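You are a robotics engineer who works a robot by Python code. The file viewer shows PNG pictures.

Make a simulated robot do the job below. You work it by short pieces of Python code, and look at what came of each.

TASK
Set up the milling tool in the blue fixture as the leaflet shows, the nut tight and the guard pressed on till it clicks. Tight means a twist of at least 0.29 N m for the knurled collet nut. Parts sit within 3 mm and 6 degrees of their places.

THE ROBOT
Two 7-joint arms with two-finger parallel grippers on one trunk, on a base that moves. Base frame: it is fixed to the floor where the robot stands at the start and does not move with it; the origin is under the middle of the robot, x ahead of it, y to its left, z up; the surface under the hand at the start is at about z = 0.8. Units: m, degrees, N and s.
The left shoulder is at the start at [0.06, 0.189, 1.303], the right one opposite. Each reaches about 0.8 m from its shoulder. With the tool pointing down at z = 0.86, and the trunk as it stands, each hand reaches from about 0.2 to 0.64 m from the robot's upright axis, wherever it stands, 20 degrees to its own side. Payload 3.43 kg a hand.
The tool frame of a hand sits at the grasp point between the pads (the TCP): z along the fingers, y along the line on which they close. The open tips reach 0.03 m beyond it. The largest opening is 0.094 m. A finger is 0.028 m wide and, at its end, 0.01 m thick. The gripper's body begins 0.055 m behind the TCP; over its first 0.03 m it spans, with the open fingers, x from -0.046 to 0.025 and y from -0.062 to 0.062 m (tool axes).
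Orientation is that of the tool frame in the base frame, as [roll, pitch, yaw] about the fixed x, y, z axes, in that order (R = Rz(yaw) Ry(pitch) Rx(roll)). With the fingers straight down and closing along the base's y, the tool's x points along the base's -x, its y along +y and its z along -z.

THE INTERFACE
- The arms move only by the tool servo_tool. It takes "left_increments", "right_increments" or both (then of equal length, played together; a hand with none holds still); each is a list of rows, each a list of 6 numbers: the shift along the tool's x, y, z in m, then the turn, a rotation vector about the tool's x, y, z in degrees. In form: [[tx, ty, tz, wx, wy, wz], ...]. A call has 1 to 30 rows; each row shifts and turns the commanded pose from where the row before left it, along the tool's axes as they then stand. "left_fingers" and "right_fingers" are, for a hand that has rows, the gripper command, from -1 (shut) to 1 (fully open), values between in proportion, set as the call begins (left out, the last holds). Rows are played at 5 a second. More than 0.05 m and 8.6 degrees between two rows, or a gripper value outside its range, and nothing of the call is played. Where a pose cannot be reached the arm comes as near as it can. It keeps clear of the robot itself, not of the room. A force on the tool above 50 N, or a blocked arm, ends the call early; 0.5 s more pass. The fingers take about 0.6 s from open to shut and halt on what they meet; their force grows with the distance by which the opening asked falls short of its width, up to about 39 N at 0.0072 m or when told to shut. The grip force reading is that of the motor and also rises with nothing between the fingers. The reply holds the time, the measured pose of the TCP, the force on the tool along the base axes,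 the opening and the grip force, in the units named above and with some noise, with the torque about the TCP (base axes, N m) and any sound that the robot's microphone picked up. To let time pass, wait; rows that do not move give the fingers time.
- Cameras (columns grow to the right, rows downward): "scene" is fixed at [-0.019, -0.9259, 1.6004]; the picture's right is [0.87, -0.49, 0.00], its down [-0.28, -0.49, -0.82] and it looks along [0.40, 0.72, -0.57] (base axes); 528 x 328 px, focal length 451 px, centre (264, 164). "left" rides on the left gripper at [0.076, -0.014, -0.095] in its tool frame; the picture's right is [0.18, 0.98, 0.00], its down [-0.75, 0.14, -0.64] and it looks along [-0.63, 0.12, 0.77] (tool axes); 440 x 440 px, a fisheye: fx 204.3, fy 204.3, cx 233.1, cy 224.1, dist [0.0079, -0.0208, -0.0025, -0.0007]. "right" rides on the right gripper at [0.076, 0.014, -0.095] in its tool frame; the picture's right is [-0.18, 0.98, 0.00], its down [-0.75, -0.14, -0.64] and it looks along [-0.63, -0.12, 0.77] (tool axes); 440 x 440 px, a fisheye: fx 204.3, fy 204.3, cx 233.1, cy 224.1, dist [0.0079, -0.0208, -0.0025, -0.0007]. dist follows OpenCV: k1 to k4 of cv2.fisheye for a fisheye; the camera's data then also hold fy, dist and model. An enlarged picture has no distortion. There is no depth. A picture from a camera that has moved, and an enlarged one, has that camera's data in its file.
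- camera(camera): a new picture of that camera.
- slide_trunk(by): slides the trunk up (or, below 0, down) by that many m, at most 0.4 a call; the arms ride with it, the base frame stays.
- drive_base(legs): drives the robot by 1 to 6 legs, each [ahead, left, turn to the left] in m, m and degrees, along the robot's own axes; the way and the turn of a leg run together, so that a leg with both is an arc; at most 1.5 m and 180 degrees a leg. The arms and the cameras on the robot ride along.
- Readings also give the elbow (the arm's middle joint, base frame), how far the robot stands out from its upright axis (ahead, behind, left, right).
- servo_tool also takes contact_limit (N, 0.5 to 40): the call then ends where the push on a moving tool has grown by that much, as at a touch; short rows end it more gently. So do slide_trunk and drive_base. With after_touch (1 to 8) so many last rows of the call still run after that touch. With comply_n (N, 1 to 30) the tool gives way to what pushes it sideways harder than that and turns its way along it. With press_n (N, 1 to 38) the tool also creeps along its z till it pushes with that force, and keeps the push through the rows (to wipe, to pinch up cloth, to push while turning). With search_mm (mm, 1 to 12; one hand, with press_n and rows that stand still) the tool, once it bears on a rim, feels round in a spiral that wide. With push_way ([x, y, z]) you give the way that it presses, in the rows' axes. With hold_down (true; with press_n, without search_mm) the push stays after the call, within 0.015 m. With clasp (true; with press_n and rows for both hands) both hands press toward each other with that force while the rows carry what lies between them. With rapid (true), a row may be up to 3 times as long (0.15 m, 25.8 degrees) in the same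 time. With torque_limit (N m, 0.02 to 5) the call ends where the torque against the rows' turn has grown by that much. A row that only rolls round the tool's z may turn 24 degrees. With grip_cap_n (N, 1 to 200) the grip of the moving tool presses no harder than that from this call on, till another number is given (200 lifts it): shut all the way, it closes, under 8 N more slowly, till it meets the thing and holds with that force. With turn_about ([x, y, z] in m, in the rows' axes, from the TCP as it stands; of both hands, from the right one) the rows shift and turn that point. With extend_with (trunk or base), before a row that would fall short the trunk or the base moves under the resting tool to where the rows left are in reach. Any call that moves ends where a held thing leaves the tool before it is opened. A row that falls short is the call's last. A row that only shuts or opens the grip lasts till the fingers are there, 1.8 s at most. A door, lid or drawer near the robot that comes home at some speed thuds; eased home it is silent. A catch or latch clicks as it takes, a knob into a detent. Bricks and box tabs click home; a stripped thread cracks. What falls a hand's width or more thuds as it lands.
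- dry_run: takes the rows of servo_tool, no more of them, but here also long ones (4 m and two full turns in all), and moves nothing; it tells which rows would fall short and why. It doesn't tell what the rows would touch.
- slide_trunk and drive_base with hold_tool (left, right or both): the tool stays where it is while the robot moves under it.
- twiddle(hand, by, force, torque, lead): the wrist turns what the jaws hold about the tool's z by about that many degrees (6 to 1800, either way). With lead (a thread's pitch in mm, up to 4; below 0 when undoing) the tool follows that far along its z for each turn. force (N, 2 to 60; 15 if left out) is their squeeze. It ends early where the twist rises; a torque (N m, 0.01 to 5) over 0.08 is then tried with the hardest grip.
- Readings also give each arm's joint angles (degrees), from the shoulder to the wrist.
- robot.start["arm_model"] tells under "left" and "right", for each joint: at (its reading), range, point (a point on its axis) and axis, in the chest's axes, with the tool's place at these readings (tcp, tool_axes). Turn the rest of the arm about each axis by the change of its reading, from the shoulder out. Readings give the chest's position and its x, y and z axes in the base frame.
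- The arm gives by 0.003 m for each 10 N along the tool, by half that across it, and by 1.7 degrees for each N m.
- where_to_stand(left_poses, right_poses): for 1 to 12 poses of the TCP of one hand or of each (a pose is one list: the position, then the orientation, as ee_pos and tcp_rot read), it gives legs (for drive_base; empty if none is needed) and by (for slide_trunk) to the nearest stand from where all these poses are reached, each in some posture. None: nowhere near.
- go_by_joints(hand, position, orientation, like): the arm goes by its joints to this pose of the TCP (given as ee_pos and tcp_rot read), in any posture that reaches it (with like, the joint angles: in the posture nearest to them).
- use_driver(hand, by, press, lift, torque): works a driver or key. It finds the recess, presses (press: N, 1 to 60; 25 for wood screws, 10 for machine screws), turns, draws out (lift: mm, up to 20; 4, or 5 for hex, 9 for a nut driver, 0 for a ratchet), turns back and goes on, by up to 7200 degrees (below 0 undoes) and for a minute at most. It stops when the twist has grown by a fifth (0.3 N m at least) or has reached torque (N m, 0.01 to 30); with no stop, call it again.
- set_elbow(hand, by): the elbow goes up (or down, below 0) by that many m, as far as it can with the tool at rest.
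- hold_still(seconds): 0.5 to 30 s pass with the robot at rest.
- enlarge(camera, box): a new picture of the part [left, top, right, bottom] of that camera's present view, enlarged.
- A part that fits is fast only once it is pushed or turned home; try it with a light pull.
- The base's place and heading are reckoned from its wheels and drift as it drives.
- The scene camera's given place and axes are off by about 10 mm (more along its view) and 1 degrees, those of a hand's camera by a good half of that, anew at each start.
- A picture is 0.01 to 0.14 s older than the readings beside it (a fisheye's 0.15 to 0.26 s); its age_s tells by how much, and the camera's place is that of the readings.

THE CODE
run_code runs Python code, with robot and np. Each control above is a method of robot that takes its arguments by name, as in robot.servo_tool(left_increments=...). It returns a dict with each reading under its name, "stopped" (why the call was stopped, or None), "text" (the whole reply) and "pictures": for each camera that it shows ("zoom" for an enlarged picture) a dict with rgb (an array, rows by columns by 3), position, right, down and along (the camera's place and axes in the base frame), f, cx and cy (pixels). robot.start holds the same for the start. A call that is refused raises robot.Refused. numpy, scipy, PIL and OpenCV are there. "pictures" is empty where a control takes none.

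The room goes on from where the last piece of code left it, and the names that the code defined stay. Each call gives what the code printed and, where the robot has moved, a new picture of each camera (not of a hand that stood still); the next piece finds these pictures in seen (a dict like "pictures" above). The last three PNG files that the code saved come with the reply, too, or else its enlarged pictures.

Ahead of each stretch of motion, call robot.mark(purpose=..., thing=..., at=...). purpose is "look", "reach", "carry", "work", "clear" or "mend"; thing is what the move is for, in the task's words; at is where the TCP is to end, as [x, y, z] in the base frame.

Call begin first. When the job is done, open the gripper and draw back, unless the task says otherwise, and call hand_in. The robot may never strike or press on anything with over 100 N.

Request:
begin()

```text
The code runs in /workdir/runs/start0.
clock: 0.0
left_ee_pos: [0.4107, 0.0606, 1.1599]
left_tcp_rot: [180.0, -0.1, 179.9]
left_contact_force: [-0.8, -0.4, 0.6]
left_ft_torque: [0.01, 0.01, 0.02]
left_finger_gap: 0.094
left_finger_force: 0.0
left_joint angles: [-20.2, 24.0, 9.4, 109.8, 0.0, 36.8, 20.2]
left_elbow: [0.2298, 0.1261, 1.5592]
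right_ee_pos: [0.325, -0.2559, 1.1621]
right_tcp_rot: [180.0, -0.1, 180.0]
right_contact_force: [0.7, -0.1, -0.7]
right_ft_torque: [0.0, 0.02, 0.02]
right_finger_gap: 0.0941
right_finger_force: 0.2
right_joint angles: [14.1, 8.9, 14.0, 130.1, 0.0, 27.0, -14.1]
right_elbow: [0.1759, -0.2196, 1.5909]
trunk travel left (down, up): [-0.875, 0.115]
robot x, y, heading: [0.0004, 0.0001, 0.4]
stands out: [0.462, 0.23, 0.272, 0.318]
chest position: [0.0012, -0.0014, 1.302]
chest axes: [[1.0, 0.0, -0.0013], [0.0, 1.0, 0.0006], [0.0013, -0.0006, 1.0]]
at 0 s; pictures: scene, right, left
```

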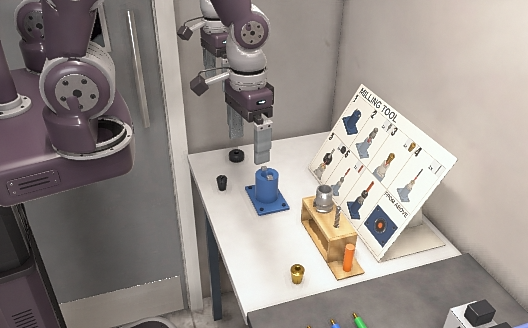

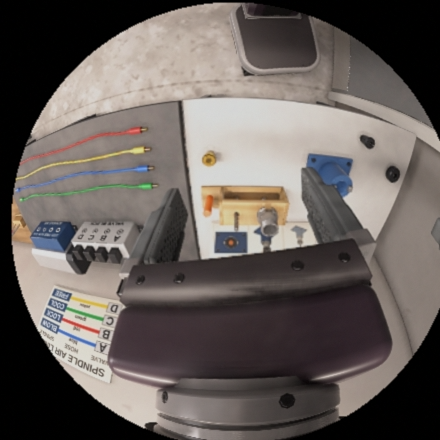

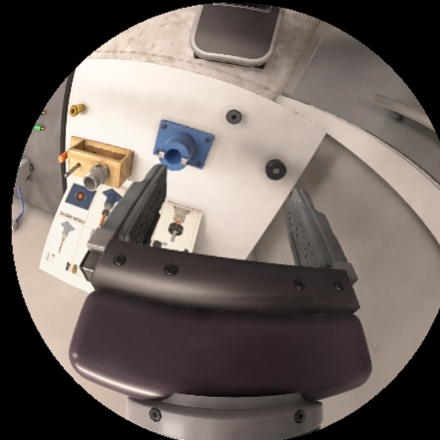

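```python
from PIL import Image
import cv2
def save(p,name,scale=1):
    im=Image.fromarray(np.asarray(p['rgb']).astype(np.uint8))
    if scale!=1: im=im.resize((int(im.width*scale),int(im.height*scale)),Image.LANCZOS)
    im.save(name)
r=robot.enlarge(camera='scene',box=[300,75,470,270])
z1=r['pictures']['zoom']; print(z1['rgb'].shape,{k:v for k,v in z1.items() if k!='rgb'})
save(z1,'a.png')
r=robot.enlarge(camera='scene',box=[200,135,380,295])
z2=r['pictures']['zoom']; save(z2,'b.png')
print({k:(v if k!='pictures' else {c:{a:b for a,b in d.items() if a!='rgb'} for c,d in v.items()}) for k,v in robot.start.items()})
```

```text
(328, 528, 3) {'position': array([-0.019 , -0.9259,  1.6004]), 'right': array([ 0.8733, -0.4872,  0.    ]), 'down': array([-0.2761, -0.4948, -0.824 ]), 'along': array([ 0.4015,  0.7196, -0.5666]), 'f': 757.9, 'cx': 83.9, 'cy': 149.7, 'age_s': 0.029}
{'stopped': None, 'text': 'clock: 0.0\nleft_ee_pos: [0.4107, 0.0606, 1.1599]\nleft_tcp_rot: [180.0, -0.1, 179.9]\nleft_contact_force: [-0.8, -0.4, 0.6]\nleft_ft_torque: [0.01, 0.01, 0.02]\nleft_finger_gap: 0.094\nleft_finger_force: 0.0\nleft_joint angles: [-20.2, 24.0, 9.4, 109.8, 0.0, 36.8, 20.2]\nleft_elbow: [0.2298, 0.1261, 1.5592]\nright_ee_pos: [0.325, -0.2559, 1.1621]\nright_tcp_rot: [180.0, -0.1, 180.0]\nright_contact_force: [0.7, -0.1, -0.7]\nright_ft_torque: [0.0, 0.02, 0.02]\nright_finger_gap: 0.0941\nright_finger_force: 0.2\nright_joint angles: [14.1, 8.9, 14.0, 130.1, 0.0, 27.0, -14.1]\nright_elbow: [0.1759, -0.2196, 1.5909]\ntrunk travel left (down, up): [-0.875, 0.115]\nrobot x, y, heading: [0.0004, 0.0001, 0.4]\nstands out: [0.462, 0.23, 0.272, 0.318]\nchest position: [0.0012, -0.0014, 1.302]\nchest axes: [[1.0, 0.0, -0.0013], [0.0, 1.0, 0.0006], [0.0013, -0.0006, 1.0]]', 'clock': 0.0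, 'left_ee_pos': [0.4107, 0.0606, 1.1599], 'left_tcp_rot': [180.0, -0.1, 179.9], 'left_contact_force': [-0.8, -0.4, 0.6], 'left_ft_torque': [0.01, 0.01, 0.02], 'left_finger_gap': 0.094, 'left_finger_force': 0.0, 'left_joint angles': [-20.2, 24.0, 9.4, 109.8, 0.0, 36.8, 20.2], 'left_elbow': [0.2298, 0.1261, 1.5592], 'right_ee_pos': [0.325, -0.2559, 1.1621], 'right_tcp_rot': [180.0, -0.1, 180.0], 'right_contact_force': [0.7, -0.1, -0.7], 'right_ft_torque': [0.0, 0.02, 0.02], 'right_finger_gap': 0.0941, 'right_finger_force': 0.2, 'right_joint angles': [14.1, 8.9, 14.0, 130.1, 0.0, 27.0, -14.1], 'right_elbow': [0.1759, -0.2196, 1.5909], 'trunk travel left (down, up)': [-0.875, 0.115], 'robot x, y, heading': [0.0004, 0.0001, 0.4], 'stands out': [0.462, 0.23, 0.272, 0.318], 'chest position': [0.0012, -0.0014, 1.302], 'chest axes': [[1.0, 0.0, -0.0013], [0.0, 1.0, 0.0006], [0.0013, -0.0006, 1.0]], 'pictures': {'scene': {'position': array([-0.019 , -0.9259,  1.6004]), 'right': array([ 0.8733, -0.4872,  0.    ]), 'down': array([-0.2761, -0.4948, -0.824 ]), 'along': array([ 0.4015,  0.7196, -0.5666]), 'f': 450.6, 'cx': 264.0, 'cy': 164.0, 'age_s': 0.029}, 'right': {'position': array([ 0.25  , -0.2431,  1.2551]), 'right': array([ 1.846e-01,  9.828e-01, -1.000e-04]), 'down': array([ 0.7551, -0.1417,  0.6401]), 'along': array([ 0.6291, -0.1182, -0.7682]), 'f': 204.3, 'cx': 233.1, 'cy': 224.1, 'fy': 204.3, 'dist': array([ 0.0079, -0.0208, -0.0025, -0.0007]), 'model': 'fisheye', 'age_s': 0.174}, 'left': {'position': array([0.3331, 0.0444, 1.2561]), 'right': array([-1.839e-01,  9.829e-01,  6.000e-04]), 'down': array([0.7533, 0.1405, 0.6425]), 'along': array([ 0.6315,  0.1186, -0.7662]), 'f': 204.3, 'cx': 233.1, 'cy': 224.1, 'fy': 204.3, 'dist': array([ 0.0079, -0.0208, -0.0025, -0.0007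]), 'model': 'fisheye', 'age_s': 0.255}}, 'arm_model': {'left': {'at': [-20.23, 24.02, 9.36, 109.79, -0.01, 36.82, 20.23], 'range': [[-129.0, 129.0], [-18.0, 155.0], [-26.0, 95.0], [2.0, 147.0], [-164.0, 164.0], [-115.0, 55.0], [-172.0, 172.0]], 'point': [[0.0585, 0.1895, -0.0996], [0.0584, 0.1896, 0.0004], [0.1188, 0.1673, 0.1455], [0.2278, 0.1272, 0.2591], [0.3026, 0.0996, 0.2107], [0.4062, 0.0614, 0.0637], [0.4063, 0.0614, -0.0063]], 'axis': [[-0.0013, 0.0006, 1.0], [0.3457, 0.9383, -0.0001], [0.3457, 0.9383, -0.0001], [0.3457, 0.9383, -0.0001], [-0.5635, 0.2077, 0.7996], [0.3458, 0.9383, 0.0], [-0.0014, 0.0005, 1.0]], 'slides': [False, False, False, False, False, False, False], 'tcp': [0.4065, 0.0613, -0.1413], 'tool_axes': [[-1.0, 0.0001, -0.0014], [0.0001, 1.0, -0.0005], [0.0014, -0.0005, -1.0]]}, 'right': {'at': [14.12, 8.94, 14.0, 130.08, 0.01, 26.97, -14.12], 'range': [[-129.0, 129.0], [-18.0, 155.0], [-26.0, 95.0], [2.0, 147.0], [-164.0, 164.0], [-115.0, 55.0], [-172.0, 172.0]], 'point': [[0.0585, -0.1882, -0.0994], [0.0584, -0.1881, 0.0006], [0.0821, -0.194, 0.1574], [0.1729, -0.2168, 0.2903], [0.241, -0.234, 0.229], [0.3222, -0.2544, 0.0652], [0.3223, -0.2545, -0.0048]], 'axis': [[0.0013, -0.0006, -1.0], [0.2439, 0.9698, -0.0002], [0.2439, 0.9698, -0.0002], [0.2439, 0.9698, -0.0002], [0.4412, -0.1112, -0.8905], [0.244, 0.9698, -0.0002], [0.0015, -0.0006, -1.0]], 'slides': [False, False, False, False, False, False, False], 'tcp': [0.3225, -0.2546, -0.1398], 'tool_axes': [[-1.0, 0.0, -0.0015], [0.0, 1.0, -0.0006], [0.0015, -0.0006, -1.0]]}}}
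at 0 s; pictures: a.png, b.png
```

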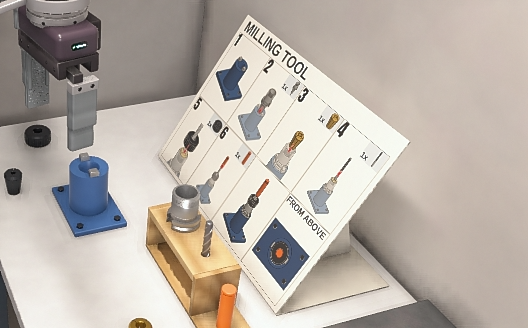

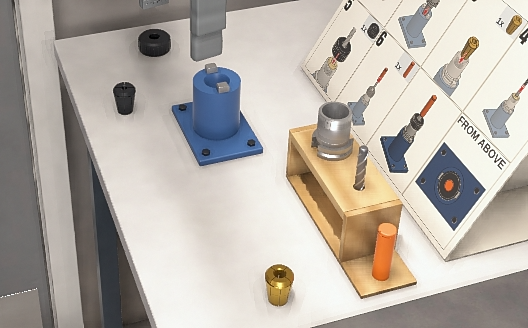

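```python
def zoom(cam,box,name=None,scale=1):
    r=robot.enlarge(camera=cam,box=[int(b) for b in box]); p=r['pictures']['zoom']
    if name: save(p,name,scale)
    return p
p=zoom('scene',[335,90,423,150],'a.png',2)
p=zoom('scene',[360,120,458,200],'b.png',2)
p=zoom('scene',[305,135,393,205],'c.png',2)
```

```text
at 0 s; pictures: a.png, b.png, c.png
```

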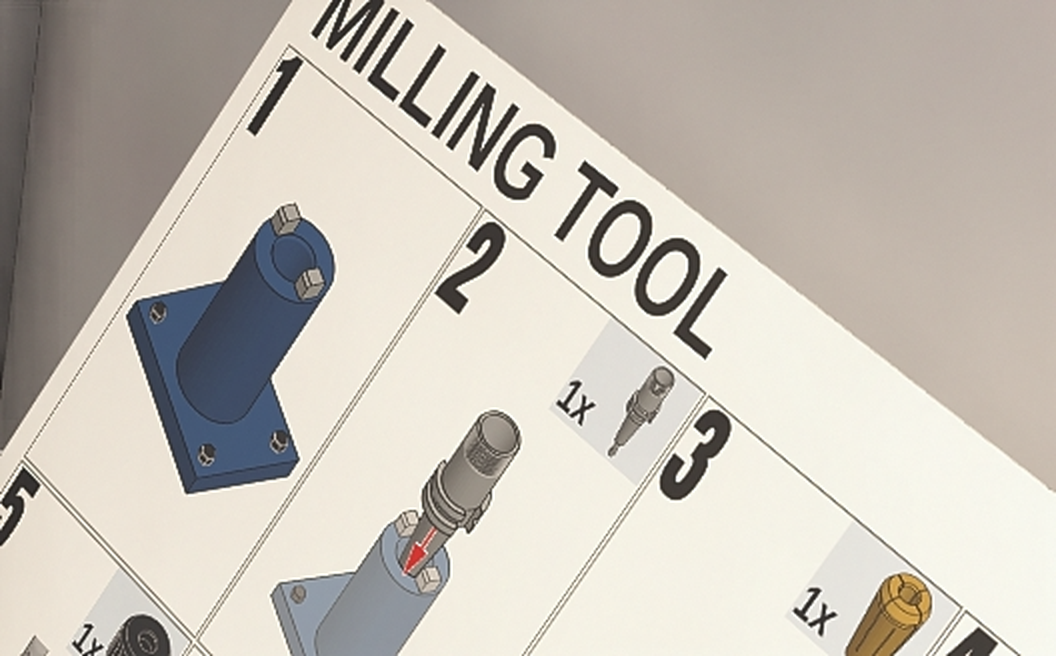

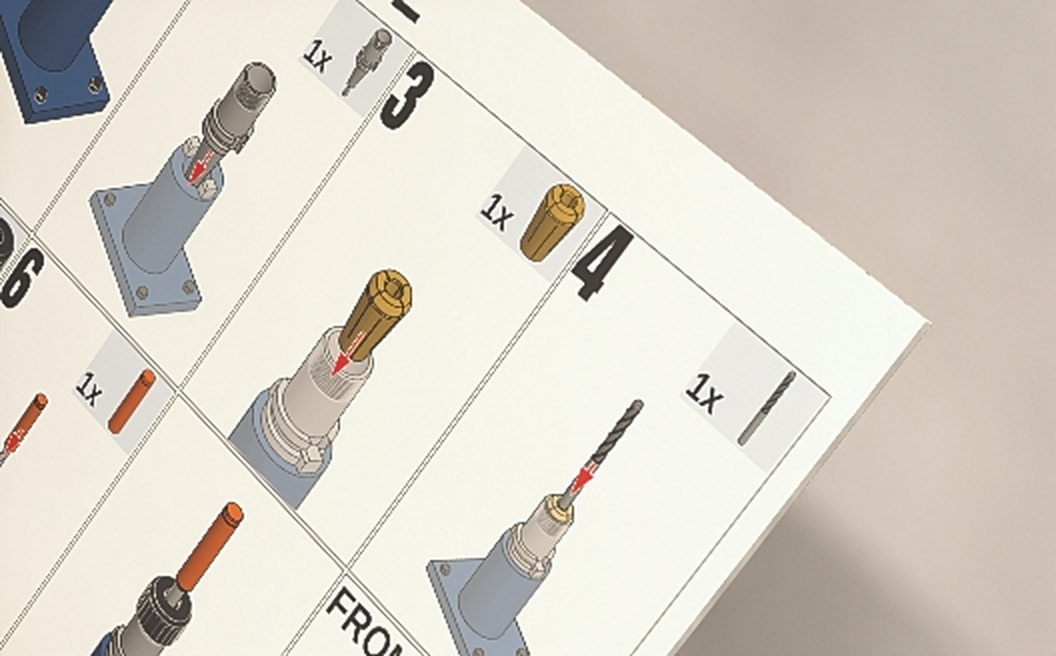

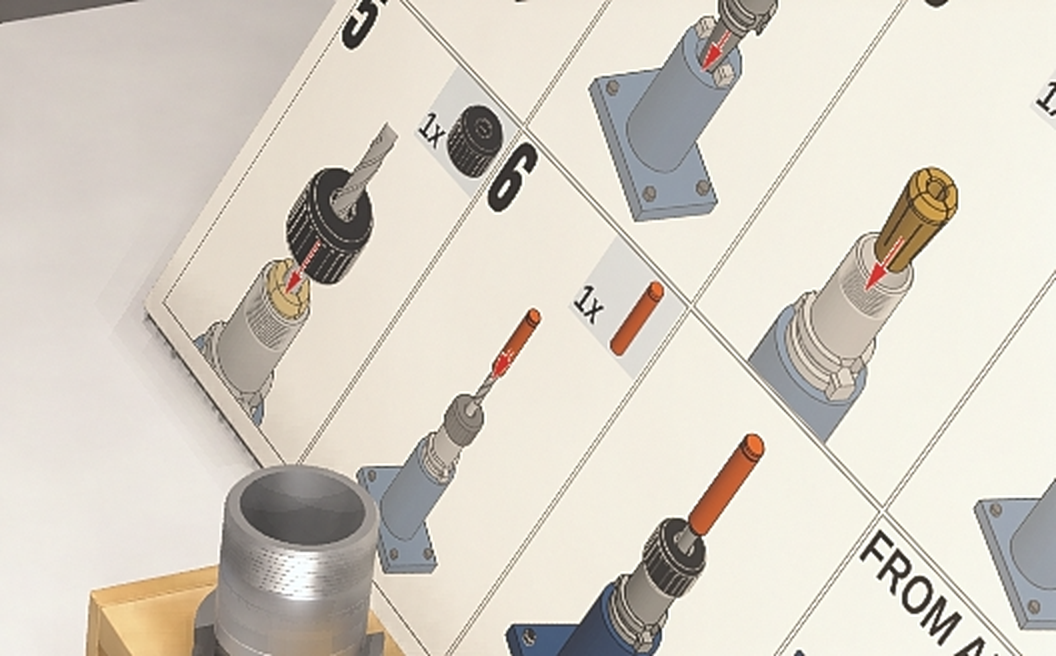

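```python
p=zoom('scene',[335,175,423,250],'a.png',2)
p=zoom('scene',[205,140,293,220],'b.png',2)
p=zoom('scene',[280,175,370,290],'c.png',2)
```

```text
at 0 s; pictures: a.png, b.png, c.png
```

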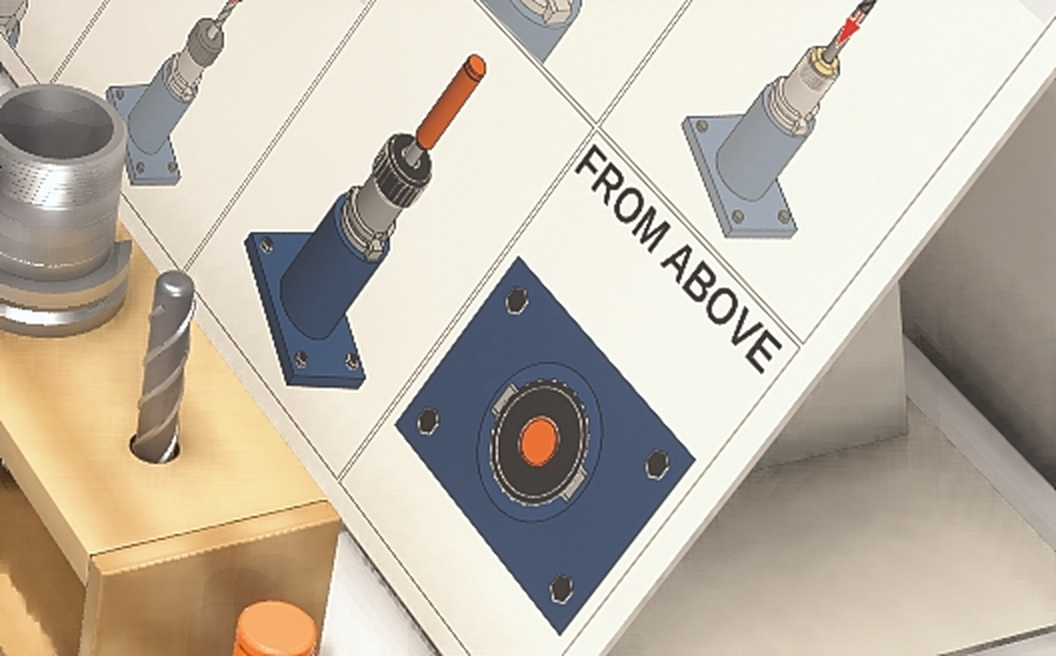

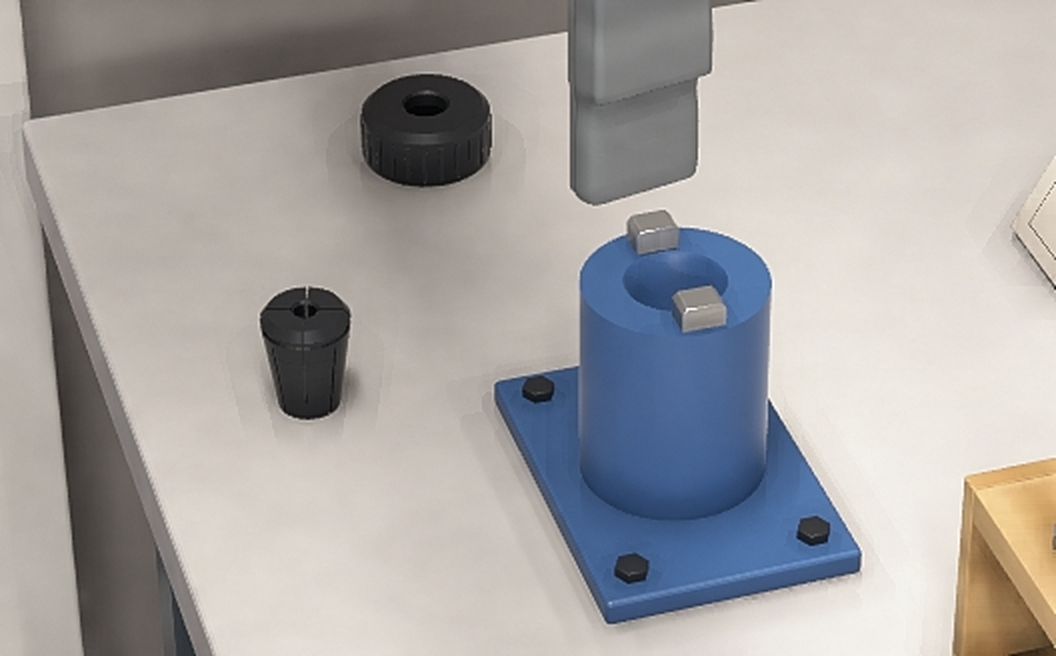

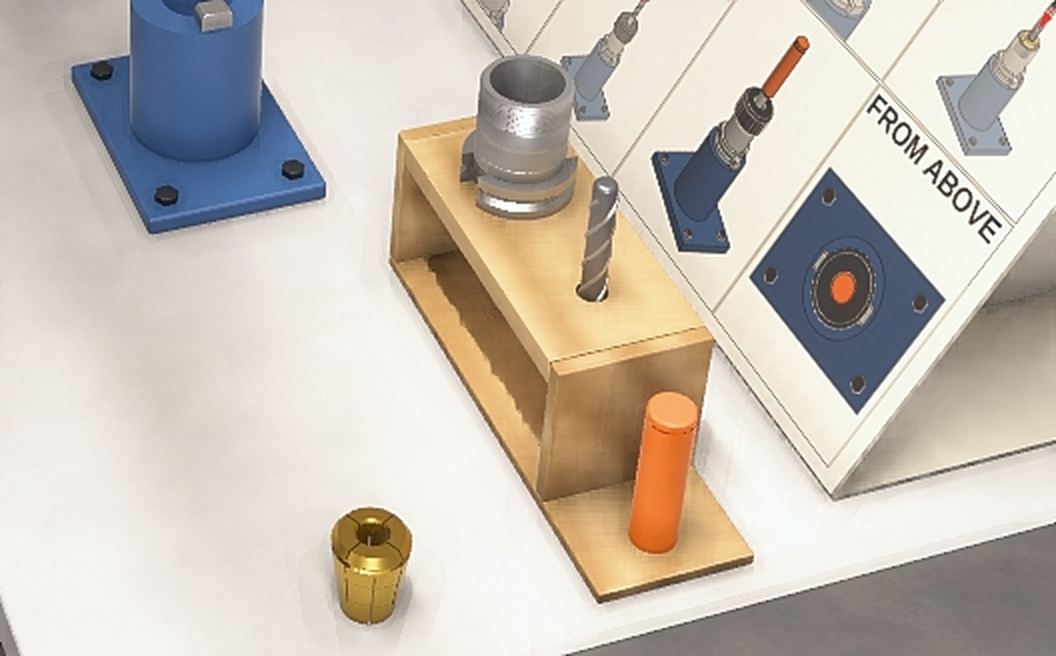

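```python
R1=zoom('right',[190,140,310,260],'a.png',2)
R2=zoom('right',[290,120,410,220],'b.png',2)
L1=zoom('left',[140,95,300,195],'c.png',2)
for p in (R1,R2,L1): print(p['rgb'].shape,{k:v for k,v in p.items() if k!='rgb'})
```

```text
(440, 440, 3) {'position': array([ 0.25  , -0.2431,  1.2551]), 'right': array([ 1.846e-01,  9.828e-01, -1.000e-04]), 'down': array([ 0.7551, -0.1417,  0.6401]), 'along': array([ 0.6291, -0.1182, -0.7682]), 'f': 679.8, 'cx': 154.0, 'cy': 312.9, 'age_s': 0.174}
(440, 440, 3) {'position': array([ 0.25  , -0.2431,  1.2551]), 'right': array([ 1.846e-01,  9.828e-01, -1.000e-04]), 'down': array([ 0.7551, -0.1417,  0.6401]), 'along': array([ 0.6291, -0.1182, -0.7682]), 'f': 390.1, 'cx': -111.6, 'cy': 386.0, 'age_s': 0.174}
(440, 440, 3) {'position': array([0.3331, 0.0444, 1.2561]), 'right': array([-1.839e-01,  9.829e-01,  6.000e-04]), 'down': array([0.7533, 0.1405, 0.6425]), 'along': array([ 0.6315,  0.1186, -0.7662]), 'f': 449.9, 'cx': 261.0, 'cy': 433.4, 'age_s': 0.255}
at 0 s; pictures: a.png, b.png, c.png
```

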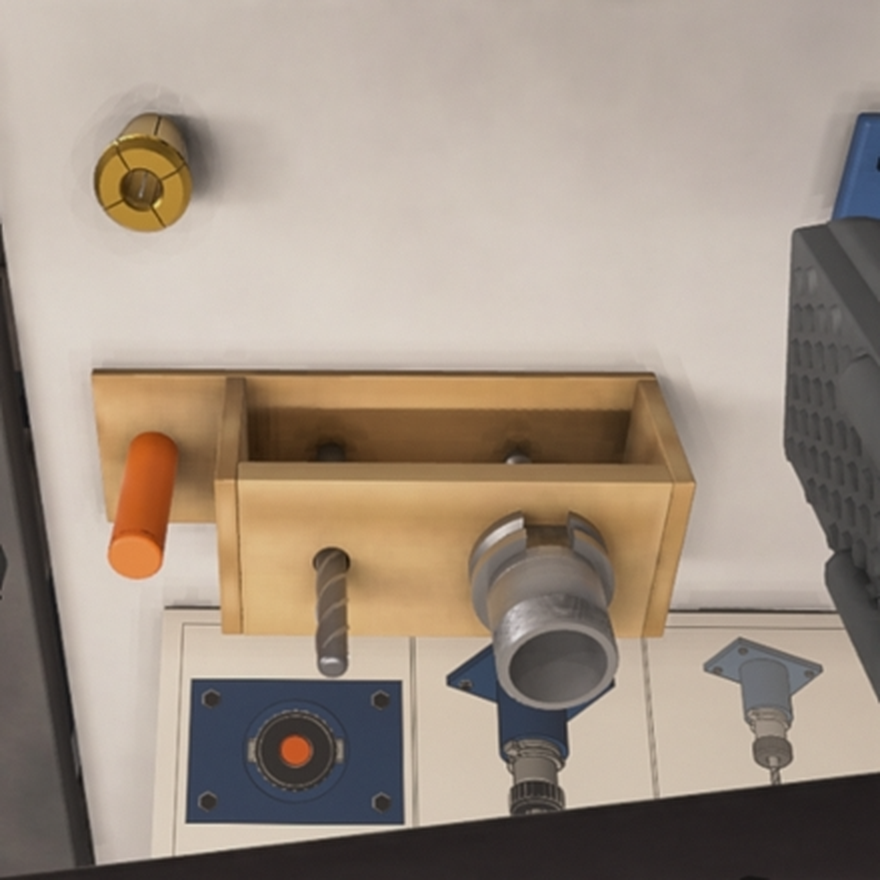

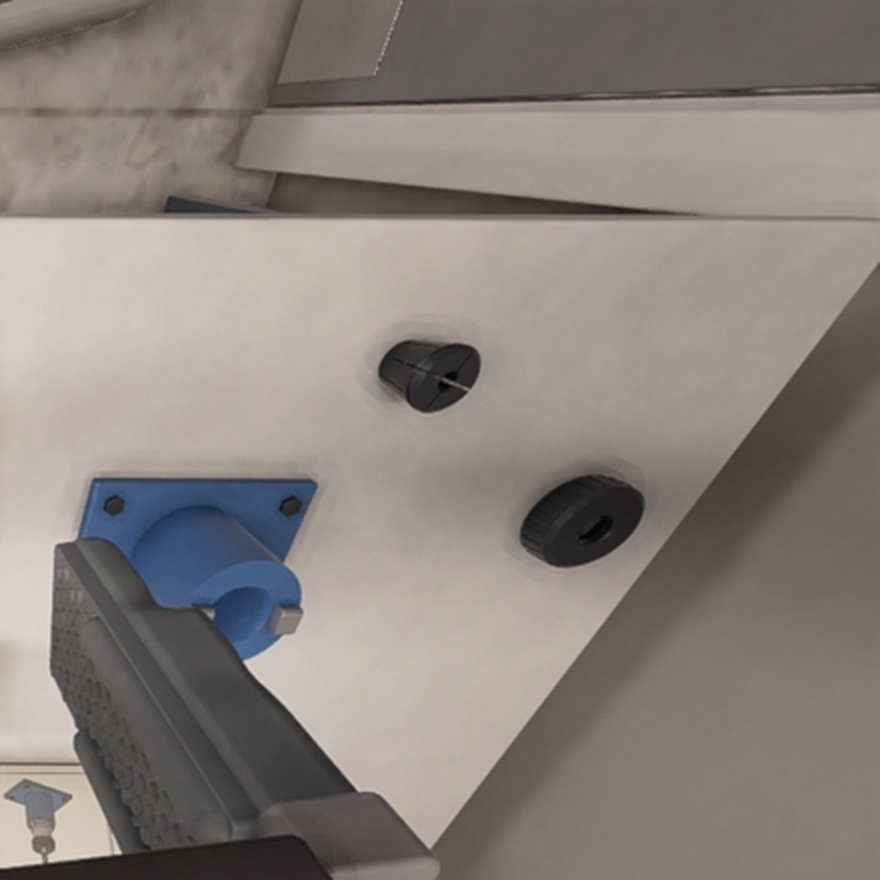

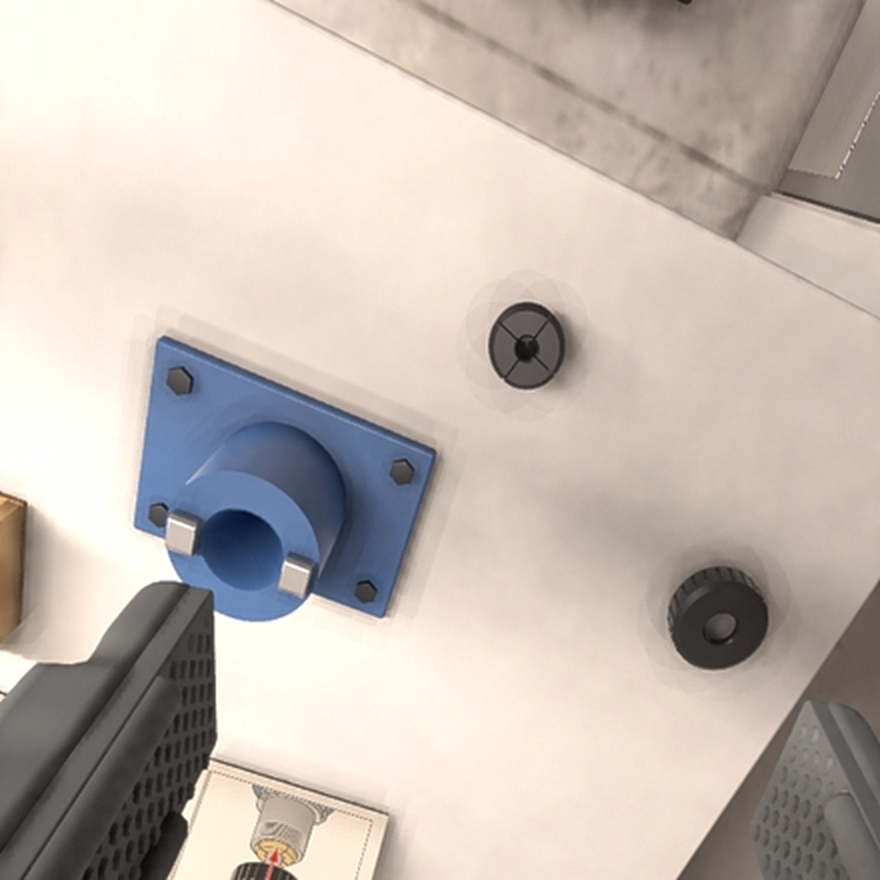

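```python
from scipy.spatial.transform import Rotation as Rot
from scipy.optimize import least_squares
from PIL import ImageDraw
def ray(p,u,v):
    x=(u-p['cx'])/p['f']; y=(v-p['cy'])/p.get('fy',p['f'])
    if p.get('model')=='fisheye':
        td=np.hypot(x,y); k=p['dist']; t=td
        for _ in range(20): t=td/(1+k[0]*t**2+k[1]*t**4+k[2]*t**6+k[3]*t**8)
        d=np.array([np.sin(t)*x/td,np.sin(t)*y/td,np.cos(t)])
    else: d=np.array([x,y,1.])
    d=d[0]*np.array(p['right'])+d[1]*np.array(p['down'])+d[2]*np.array(p['along'])
    return np.array(p['position'],float),d/np.linalg.norm(d)
def proj(p,X):
    X=np.asarray(X,float); D=X-np.array(p['position'])
    x=D@np.array(p['right']); y=D@np.array(p['down']); z=D@np.array(p['along'])
    if p.get('model')=='fisheye':
        r=np.hypot(x,y); t=np.arctan2(r,z); k=p['dist']; td=t*(1+k[0]*t**2+k[1]*t**4+k[2]*t**6+k[3]*t**8)
        return np.stack([p['cx']+p['f']*td*x/r,p['cy']+p['fy']*td*y/r],-1)
    return np.stack([p['cx']+p['f']*x/z,p['cy']+p['f']*y/z],-1)
def tri(rays):
    A=np.zeros((3,3));b=np.zeros(3)
    for o,d in rays:
        M=np.eye(3)-np.outer(d,d);A+=M;b+=M@o
    X=np.linalg.solve(A,b)
    return X,[float(np.linalg.norm(np.cross(X-o,d))) for o,d in rays]
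def onz(p,u,v,z):
    o,d=ray(p,u,v); return o+d*(z-o[2])/d[2]
np.set_printoptions(precision=4,suppress=True)
S1=zoom('scene',[205,140,293,220]);S2=zoom('scene',[280,175,370,290])
h=lambda *a:[x/2 for x in a]
pts={
'boltFL':[(S1,538,386),(R2,289,504),(L1,402,470)],
'boltFR':[(S1,632,565),(R2,114,504),(L1,180,380)],
'boltBR':[(S1,814,527),(L1,158,514)],
'bcollet':[(S1,305,310),(R2,448,381),(L1,526,347)],
'nut':[(S1,426,103),(R2,595,527),(L1,720,626)],
'fixtop':[(S1,676,281),(R2,243,614),(L1,241,549)],
'keyL':[(S1,653,219),(R2,288,621),(L1,295,577)],
'keyR':[(S1,699,298),(L1,180,534)],
'gcollet':[(S2,372,532),(R1,142,188)],
'holder':[(S2,525,79),(R1,558,667)],
'cutter':[(S2,604,184),(R1,333,665)],
'guard':[(S2,672,410),(R1,135,555)],
'cuthole':[(S2,592,291),(R1,331,561)],
'rackc':[(S2,600,595),(R1,93,372)],
}
for k,v in pts.items():
    X,e=tri([ray(p,a/2,b/2) for p,a,b in v]); print(k,X,np.round(e,4))
L2=zoom('left',[50,90,150,210],'a.png',2)
L3=zoom('left',[145,112,217,184],'b.png',2)
R3=zoom('right',[245,195,295,245],'c.png',2)
```

```text
boltFL [0.469  0.0155 0.7994] [0.0116 0.0081 0.0059]
boltFR [ 0.4498 -0.0866  0.7993] [0.0111 0.0091 0.0056]
boltBR [ 0.5103 -0.1039  0.7974] [0.0072 0.0072]
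bcollet [0.4027 0.064  0.8255] [0.0126 0.0095 0.0057]
nut [0.5111 0.1879 0.8101] [0.013  0.0076 0.0072]
fixtop [ 0.4897 -0.0425  0.877 ] [0.0112 0.0089 0.0056]
keyL [ 0.4942 -0.0196  0.8848] [0.01   0.0065 0.005 ]
keyR [ 0.4842 -0.0685  0.8804] [0.0067 0.0067]
gcollet [ 0.4098 -0.33    0.808 ] [0.0066 0.0066]
holder [ 0.5544 -0.2173  0.9134] [0.0064 0.0064]
cutter [ 0.5424 -0.2907  0.9113] [0.0058 0.0058]
guard [ 0.5312 -0.3621  0.8472] [0.0057 0.0057]
cuthole [ 0.5438 -0.2907  0.8509] [0.0063 0.0063]
rackc [ 0.4935 -0.3766  0.7707] [0.0062 0.0062]
at 0 s; pictures: a.png, b.png, c.png
```

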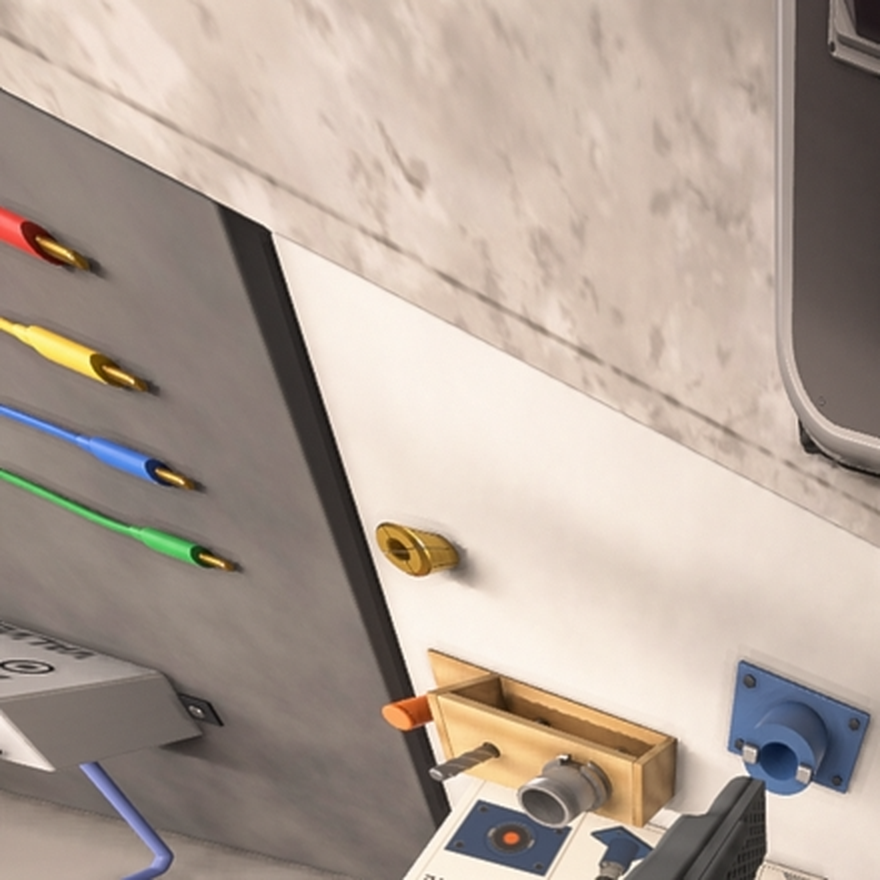

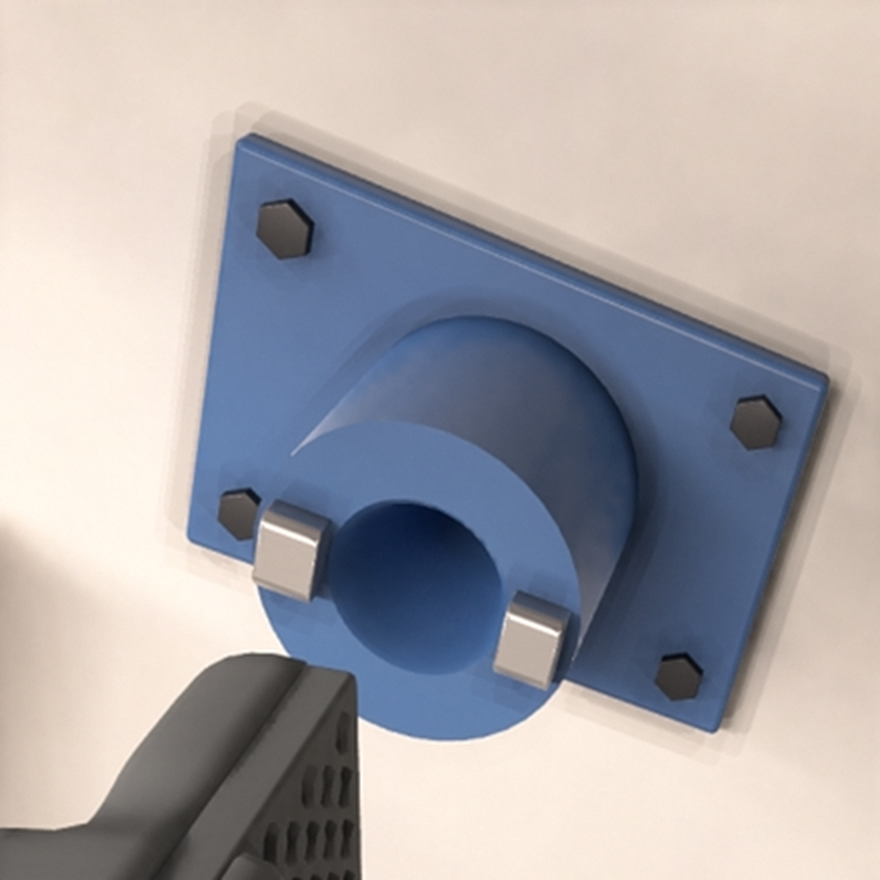

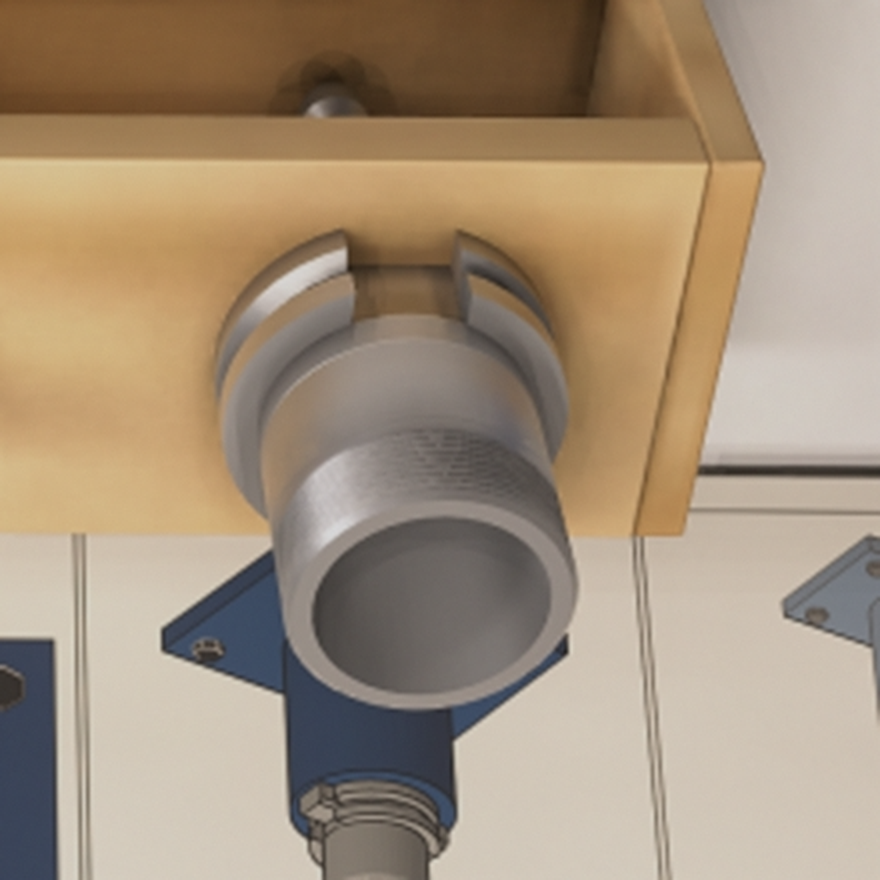

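```python
def around(cam,X,half,name=None,scale=2):
    base=robot.camera(camera=cam)['pictures'][cam]
    u,v=proj(base,X)
    asp=528/328 if cam=='scene' else 1
    return zoom(cam,[round(u-half*asp),round(v-half),round(u+half*asp),round(v+half)],name,scale)
S3=zoom('scene',[290,178,378,233],'a.png',2)
S4=zoom('scene',[282,232,370,287],'b.png',2)
L4=zoom('left',[60,135,135,200],'c.png',2)
```

```text
at 0 s; pictures: a.png, b.png, c.png
```

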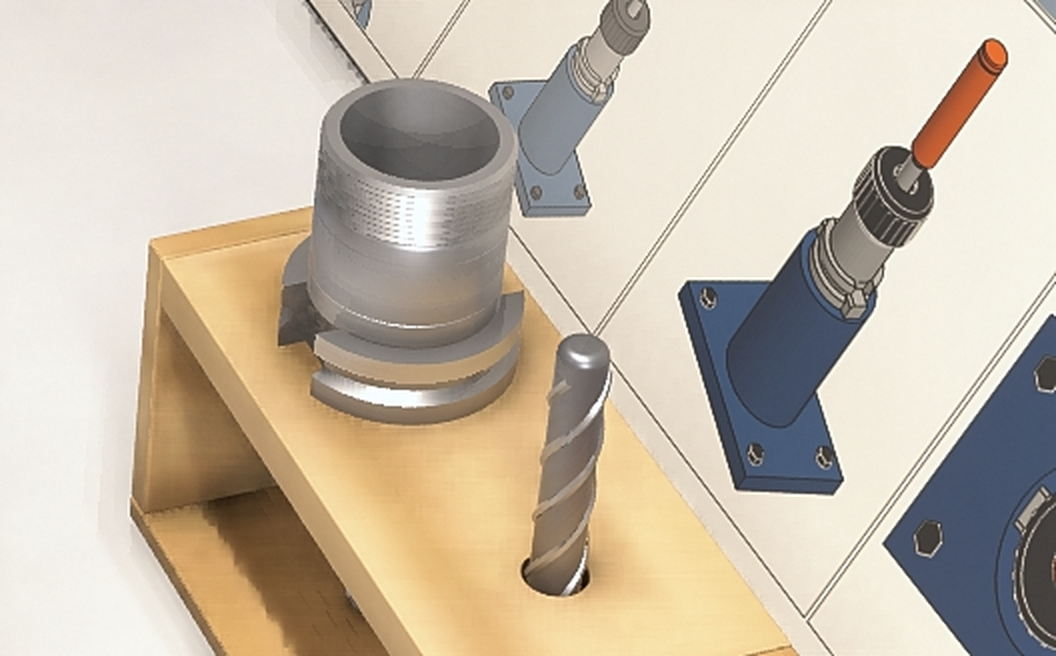

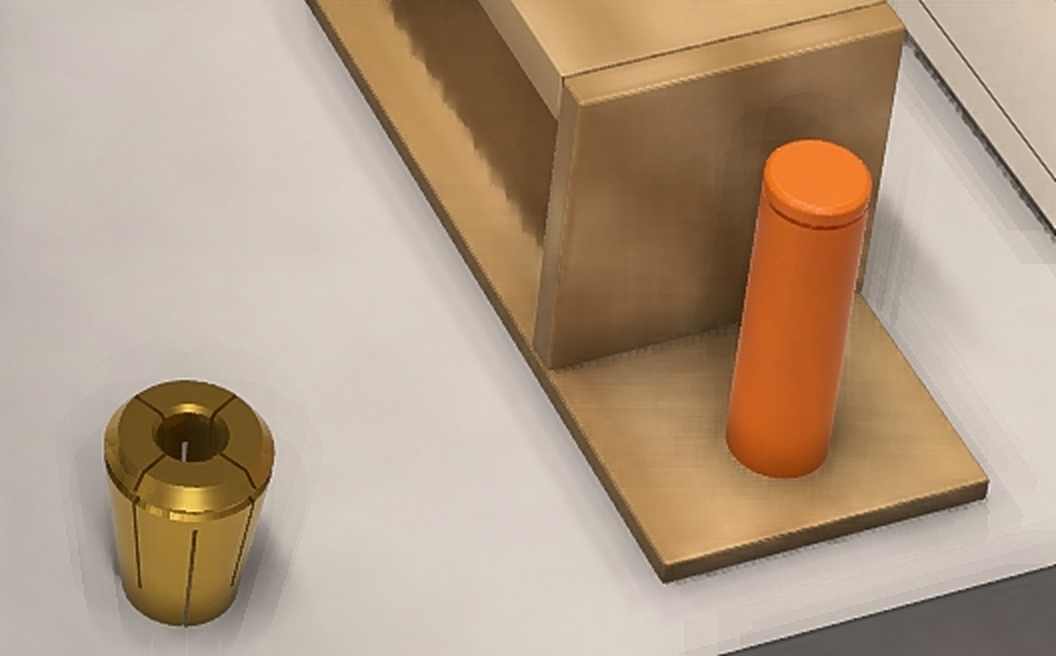

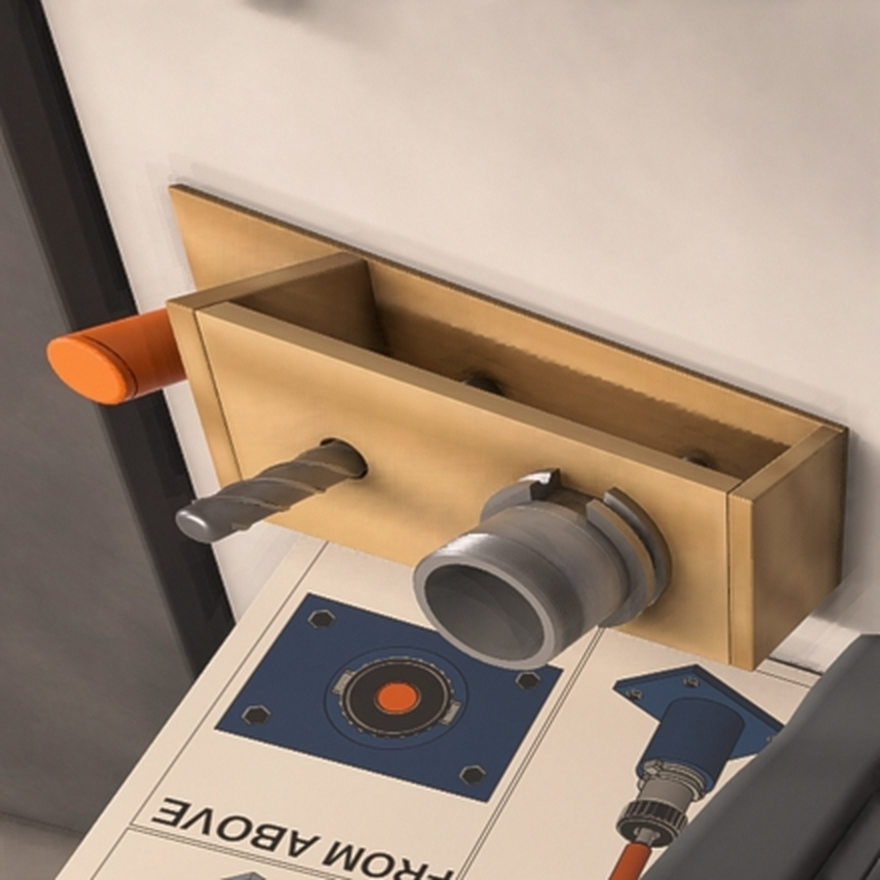

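```python
OBS=[]
def meta(p): return {k:v for k,v in p.items() if k!='rgb'}
def add(cam,p,d,s=2,w=1.0):
    for k,(u,v) in d.items(): OBS.append((cam,meta(p),k,u/s,v/s,w))
add('scene',S1,dict(boltFL=(538,386),boltFR=(632,565),boltBR=(814,527),bcollet=(305,310),nut=(426,103),fixtop=(676,281),keyL=(653,219),keyR=(699,298)))
add('scene',S3,dict(holder=(419,130),cutter=(583,350),cuthole=(556,575),rackTL=(150,241),slotA=(314,341),slotB=(283,286)))
add('scene',S4,dict(gcollet=(190,430),guard=(818,178),rackc=(664,569),rackTR=(580,105),rackTRb=(904,28)))
add('right',R2,dict(boltFL=(289,504),boltFR=(114,504),bcollet=(448,381),nut=(595,527),fixtop=(243,614),keyL=(288,621)))
add('right',R1,dict(gcollet=(142,188),cutter=(333,665),guard=(135,555),cuthole=(331,561),rackc=(93,374),rackTR=(216,479),rackTRb=(222,633)))
add('right',R3,dict(holder=(432,605),rackTL=(764,162),slotA=(353,288),slotB=(468,290)))
add('left',L1,dict(bcollet=(526,347),nut=(720,626)))
add('left',L3,dict(boltFR=(284,230),boltFL=(755,422),boltBL=(678,678),boltBR=(237,515),fixtop=(417,587),keyR=(288,552),keyL=(529,643)))
add('left',L4,dict(holder=(484,611),cutter=(195,524),guard=(86,369),cuthole=(343,458),rackc=(170,187),rackTL=(751,501),rackTR=(167,302)))
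add('left',L2,dict(gcollet=(396,548)))
CAL={c:np.zeros(6) for c in ('scene','left','right')}
def corr(cam,p,c=None):
    c=CAL[cam] if c is None else c
    Rm=np.array([p['right'],p['down'],p['along']],float).T
    U,_,Vt=np.linalg.svd(Rm); Rm=U@Vt
    q=dict(p); q['position']=np.array(p['position'])+Rm@c[:3]
    R2_=Rm@Rot.from_rotvec(c[3:]).as_matrix()
    q['right'],q['down'],q['along']=R2_.T
    return q
EXTRA=[]
def solve(verbose=True):
    global P
    names=sorted({o[2] for o in OBS})
    names=[n for n in names if sum(o[2]==n for o in OBS)>=2]
    X0=[tri([ray(corr(o[0],o[1]),o[3],o[4]) for o in OBS if o[2]==n])[0] for n in names]
    cams=['scene','left','right']
    sig={'scene':np.array([.008,.008,.015,.015,.015,.015]),'left':np.array([.004]*3+[.008]*3),'right':np.array([.004]*3+[.008]*3)}
    def unpack(x): return {c:x[6*i:6*i+6] for i,c in enumerate(cams)},{n:x[18+3*i:21+3*i] for i,n in enumerate(names)}
    def res(x):
        C,Q=unpack(x); r=[]
        for cam,p,n,u,v,w in OBS:
            if n not in Q: continue
            o,d=ray(corr(cam,p,C[cam]),u,v)
            D=Q[n]-o
            r+=list((D-d*(D@d))/0.0005*w)
        for c in cams: r+=list(C[c]/sig[c])
        for f in EXTRA: r+=list(np.atleast_1d(f(Q)))
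        return np.array(r)
    x0=np.concatenate([CAL[c] for c in cams]+X0)
    s=least_squares(res,x0,x_scale=0.001,loss='soft_l1',f_scale=2)
    C,P=unpack(s.x); CAL.update(C)
    cov=np.linalg.inv(s.jac.T@s.jac); sd=np.sqrt(np.diag(cov))
    if verbose:
        for c in cams: print(c,C[c][:3]*1000,np.degrees(C[c][3:]))
        for i,n in enumerate(names):
            e=[np.linalg.norm(np.cross(P[n]-o_,d_))*1000 for o_,d_ in [ray(corr(o[0],o[1]),o[3],o[4]) for o in OBS if o[2]==n]]
            print(n,P[n],'sd',np.round(sd[18+3*i:21+3*i]*1000,1),'res',np.round(e,1))
EXTRA.append(lambda Q:np.array([Q['boltFL'][2]-Q['boltFR'][2],Q['boltFR'][2]-Q['boltBR'][2],Q['rackTL'][2]-Q['rackTR'][2],Q['rackTRb'][2]-Q['rackTR'][2],Q['cuthole'][2]-Q['rackTR'][2],Q['gcollet'][2]-Q['bcollet'][2],Q['keyL'][2]-Q['keyR'][2]])/0.0005)
solve()
```

```text
scene [-2.7403  4.4285 36.0818] [0.822 0.454 0.043]
left [0.4972 1.5982 2.7532] [ 0.3968  0.6847 -0.1596]
right [-2.547   0.1797 -3.8779] [ 0.1575 -0.1513  0.0242]
bcollet [0.4049 0.064  0.834 ] sd [4.3 4.5 7.6] res [0.6 0.8 0.3]
boltBR [ 0.5138 -0.0966  0.807 ] sd [5.3 3.5 8.1] res [0.4 0.4]
boltFL [0.4708 0.0172 0.8067] sd [4.9 4.1 8.1] res [0.4 0.9 0.6]
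boltFR [ 0.4515 -0.0839  0.8068] sd [4.6 3.4 8. ] res [0.1 0.4 0.4]
cuthole [ 0.5351 -0.2921  0.87  ] sd [5.4 4.5 7.1] res [0.1 0.1 0. ]
cutter [ 0.5348 -0.292   0.9267] sd [5.2 4.5 6.2] res [0.2 0.1 0.2]
fixtop [ 0.4926 -0.0393  0.8799] sd [4.9 3.6 6.9] res [1.  2.  0.6]
gcollet [ 0.4037 -0.3301  0.8342] sd [4.2 4.8 7.6] res [0.4 0.3 0.5]
guard [ 0.5213 -0.3609  0.8679] sd [5.3 5.3 7.2] res [0.4 0.3 0.2]
holder [ 0.5485 -0.2202  0.9268] sd [5.4 3.9 6.2] res [0.4 0.3 0.3]
keyL [ 0.4968 -0.0166  0.8878] sd [4.9 3.7 6.8] res [0.7 0.4 0.3]
keyR [ 0.4878 -0.0623  0.8877] sd [4.8 3.4 6.8] res [0.4 0.4]
nut [0.5131 0.1887 0.8161] sd [5.8 6.6 8.5] res [0.3 0.1 0.1]
rackTL [ 0.5247 -0.1644  0.8701] sd [5.2 3.5 7.1] res [0.3 0.3 0.2]
rackTR [ 0.4938 -0.3245  0.8699] sd [4.9 4.8 7.1] res [0.3 0.2 0.4]
rackTRb [ 0.5606 -0.338   0.8699] sd [5.8 5.1 7.1] res [0. 0.]
rackc [ 0.4841 -0.3748  0.7971] sd [5.  5.5 8.3] res [0.5 0.4 0.2]
slotA [ 0.5241 -0.224   0.8856] sd [5.2 3.9 6.9] res [0.5 0.5]
slotB [ 0.5267 -0.2084  0.8876] sd [5.3 3.8 6.9] res [0.1 0.1]
at 0 s; pictures: none, as the robot has not moved
```

```python
S5=zoom('scene',[335,175,423,250])
add('scene',S5,dict(lf1=(517,299),lf2=(657,465),lf3=(562,589),lf4=(428,421)))
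add('right',R1,dict(lf3=(211,699),lf4=(381,700),lf1=(381,802),lf2=(208,802)))
add('left',L4,dict(lf3=(321,619),lf4=(527,680),lf1=(472,775),lf2=(257,715)))
solve()
ex=(P['lf2']-P['lf1']+P['lf3']-P['lf4']); ex/=np.linalg.norm(ex)
ey=(P['lf4']-P['lf1']+P['lf3']-P['lf2']); ey-=ex*(ey@ex); ey/=np.linalg.norm(ey)
print(ex,ey)
O=P['lf1']
def rect(p,x0,x1,y0,y1,res):
    xs,ys=np.meshgrid(np.arange(x0,x1,res),np.arange(y0,y1,res))
    uv=proj(corr('scene',p),O+xs[...,None]*ex+ys[...,None]*ey).astype(np.float32)-0.5
    return cv2.remap(np.asarray(p['rgb']).astype(np.uint8),uv[...,0],uv[...,1],cv2.INTER_CUBIC)
Sa=zoom('scene',[335,170,423,225])
Image.fromarray(rect(Sa,-0.14,0.0,-0.06,0.08,0.00016)).save('a.png')
Image.fromarray(rect(z1,-0.36,0.12,-0.24,0.09,0.0004)).save('b.png')
for a in [(-0.36,-0.24),(0.1,-0.24),(0.1,0.09),(-0.36,0.09)]: print(O+a[0]*ex+a[1]*ey)
```

```text
scene [-3.2648  4.4499 36.7784] [0.8305 0.4785 0.0435]
left [0.6847 1.0444 2.4997] [ 0.3027  0.6556 -0.1565]
right [-2.5728  0.8356 -3.4772] [ 0.2438 -0.1333  0.0403]
bcollet [0.405  0.064  0.8342] sd [4.2 4.4 7.5] res [0.6 0.8 0.3]
boltBR [ 0.5138 -0.0965  0.8073] sd [5.2 3.5 8. ] res [0.4 0.5]
boltFL [0.4708 0.0172 0.8069] sd [4.8 4.  8. ] res [0.4 0.9 0.6]
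boltFR [ 0.4515 -0.0838  0.807 ] sd [4.5 3.4 8. ] res [0.1 0.4 0.4]
cuthole [ 0.5349 -0.292   0.8703] sd [5.3 4.5 7. ] res [0.1 0.1 0.1]
cutter [ 0.5345 -0.2919  0.927 ] sd [5.2 4.5 6.2] res [0.2 0.1 0.2]
fixtop [ 0.4926 -0.0393  0.8801] sd [4.8 3.6 6.9] res [1.  2.  0.5]
gcollet [ 0.4037 -0.3298  0.8344] sd [4.1 4.8 7.5] res [0.4 0.3 0.5]
guard [ 0.5211 -0.3607  0.8682] sd [5.2 5.3 7.1] res [0.4 0.3 0.1]
holder [ 0.5483 -0.2201  0.9271] sd [5.3 3.9 6.2] res [0.4 0.3 0.3]
keyL [ 0.4968 -0.0167  0.888 ] sd [4.9 3.7 6.7] res [0.7 0.5 0.3]
keyR [ 0.4877 -0.0623  0.8879] sd [4.7 3.4 6.7] res [0.4 0.4]
lf1 [ 0.66   -0.2932  0.872 ] sd [7.  4.8 7.2] res [0.3 0.4 0.2]
lf2 [ 0.6467 -0.3636  0.8713] sd [6.9 5.6 7.2] res [0.1 0.3 0.2]
lf3 [ 0.6247 -0.3594  0.8332] sd [6.6 5.5 7.8] res [0.  0.1 0.1]
lf4 [ 0.6382 -0.2887  0.8335] sd [6.8 4.8 7.8] res [0.2 0.2 0.1]
nut [0.5132 0.1887 0.8163] sd [5.7 6.5 8.4] res [0.3 0.2 0.1]
rackTL [ 0.5246 -0.1643  0.8704] sd [5.2 3.5 7. ] res [0.3 0.3 0.2]
rackTR [ 0.4937 -0.3243  0.8702] sd [4.8 4.8 7. ] res [0.3 0.2 0.4]
rackTRb [ 0.5604 -0.3378  0.8701] sd [5.7 5.1 7. ] res [0. 0.]
rackc [ 0.484  -0.3746  0.7974] sd [5.  5.5 8.2] res [0.5 0.3 0.3]
slotA [ 0.524  -0.2239  0.8859] sd [5.2 3.9 6.9] res [0.4 0.4]
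slotB [ 0.5265 -0.2084  0.8878] sd [5.2 3.8 6.8] res [0.1 0.1]
[-0.1869 -0.9823 -0.0071] [-0.4931  0.1001 -0.8642]
[0.8457 0.0365 1.0819]
[ 0.7597 -0.4154  1.0787]
[ 0.597  -0.3824  0.7935]
[0.683  0.0695 0.7967]
at 0 s; pictures: a.png, b.png
```

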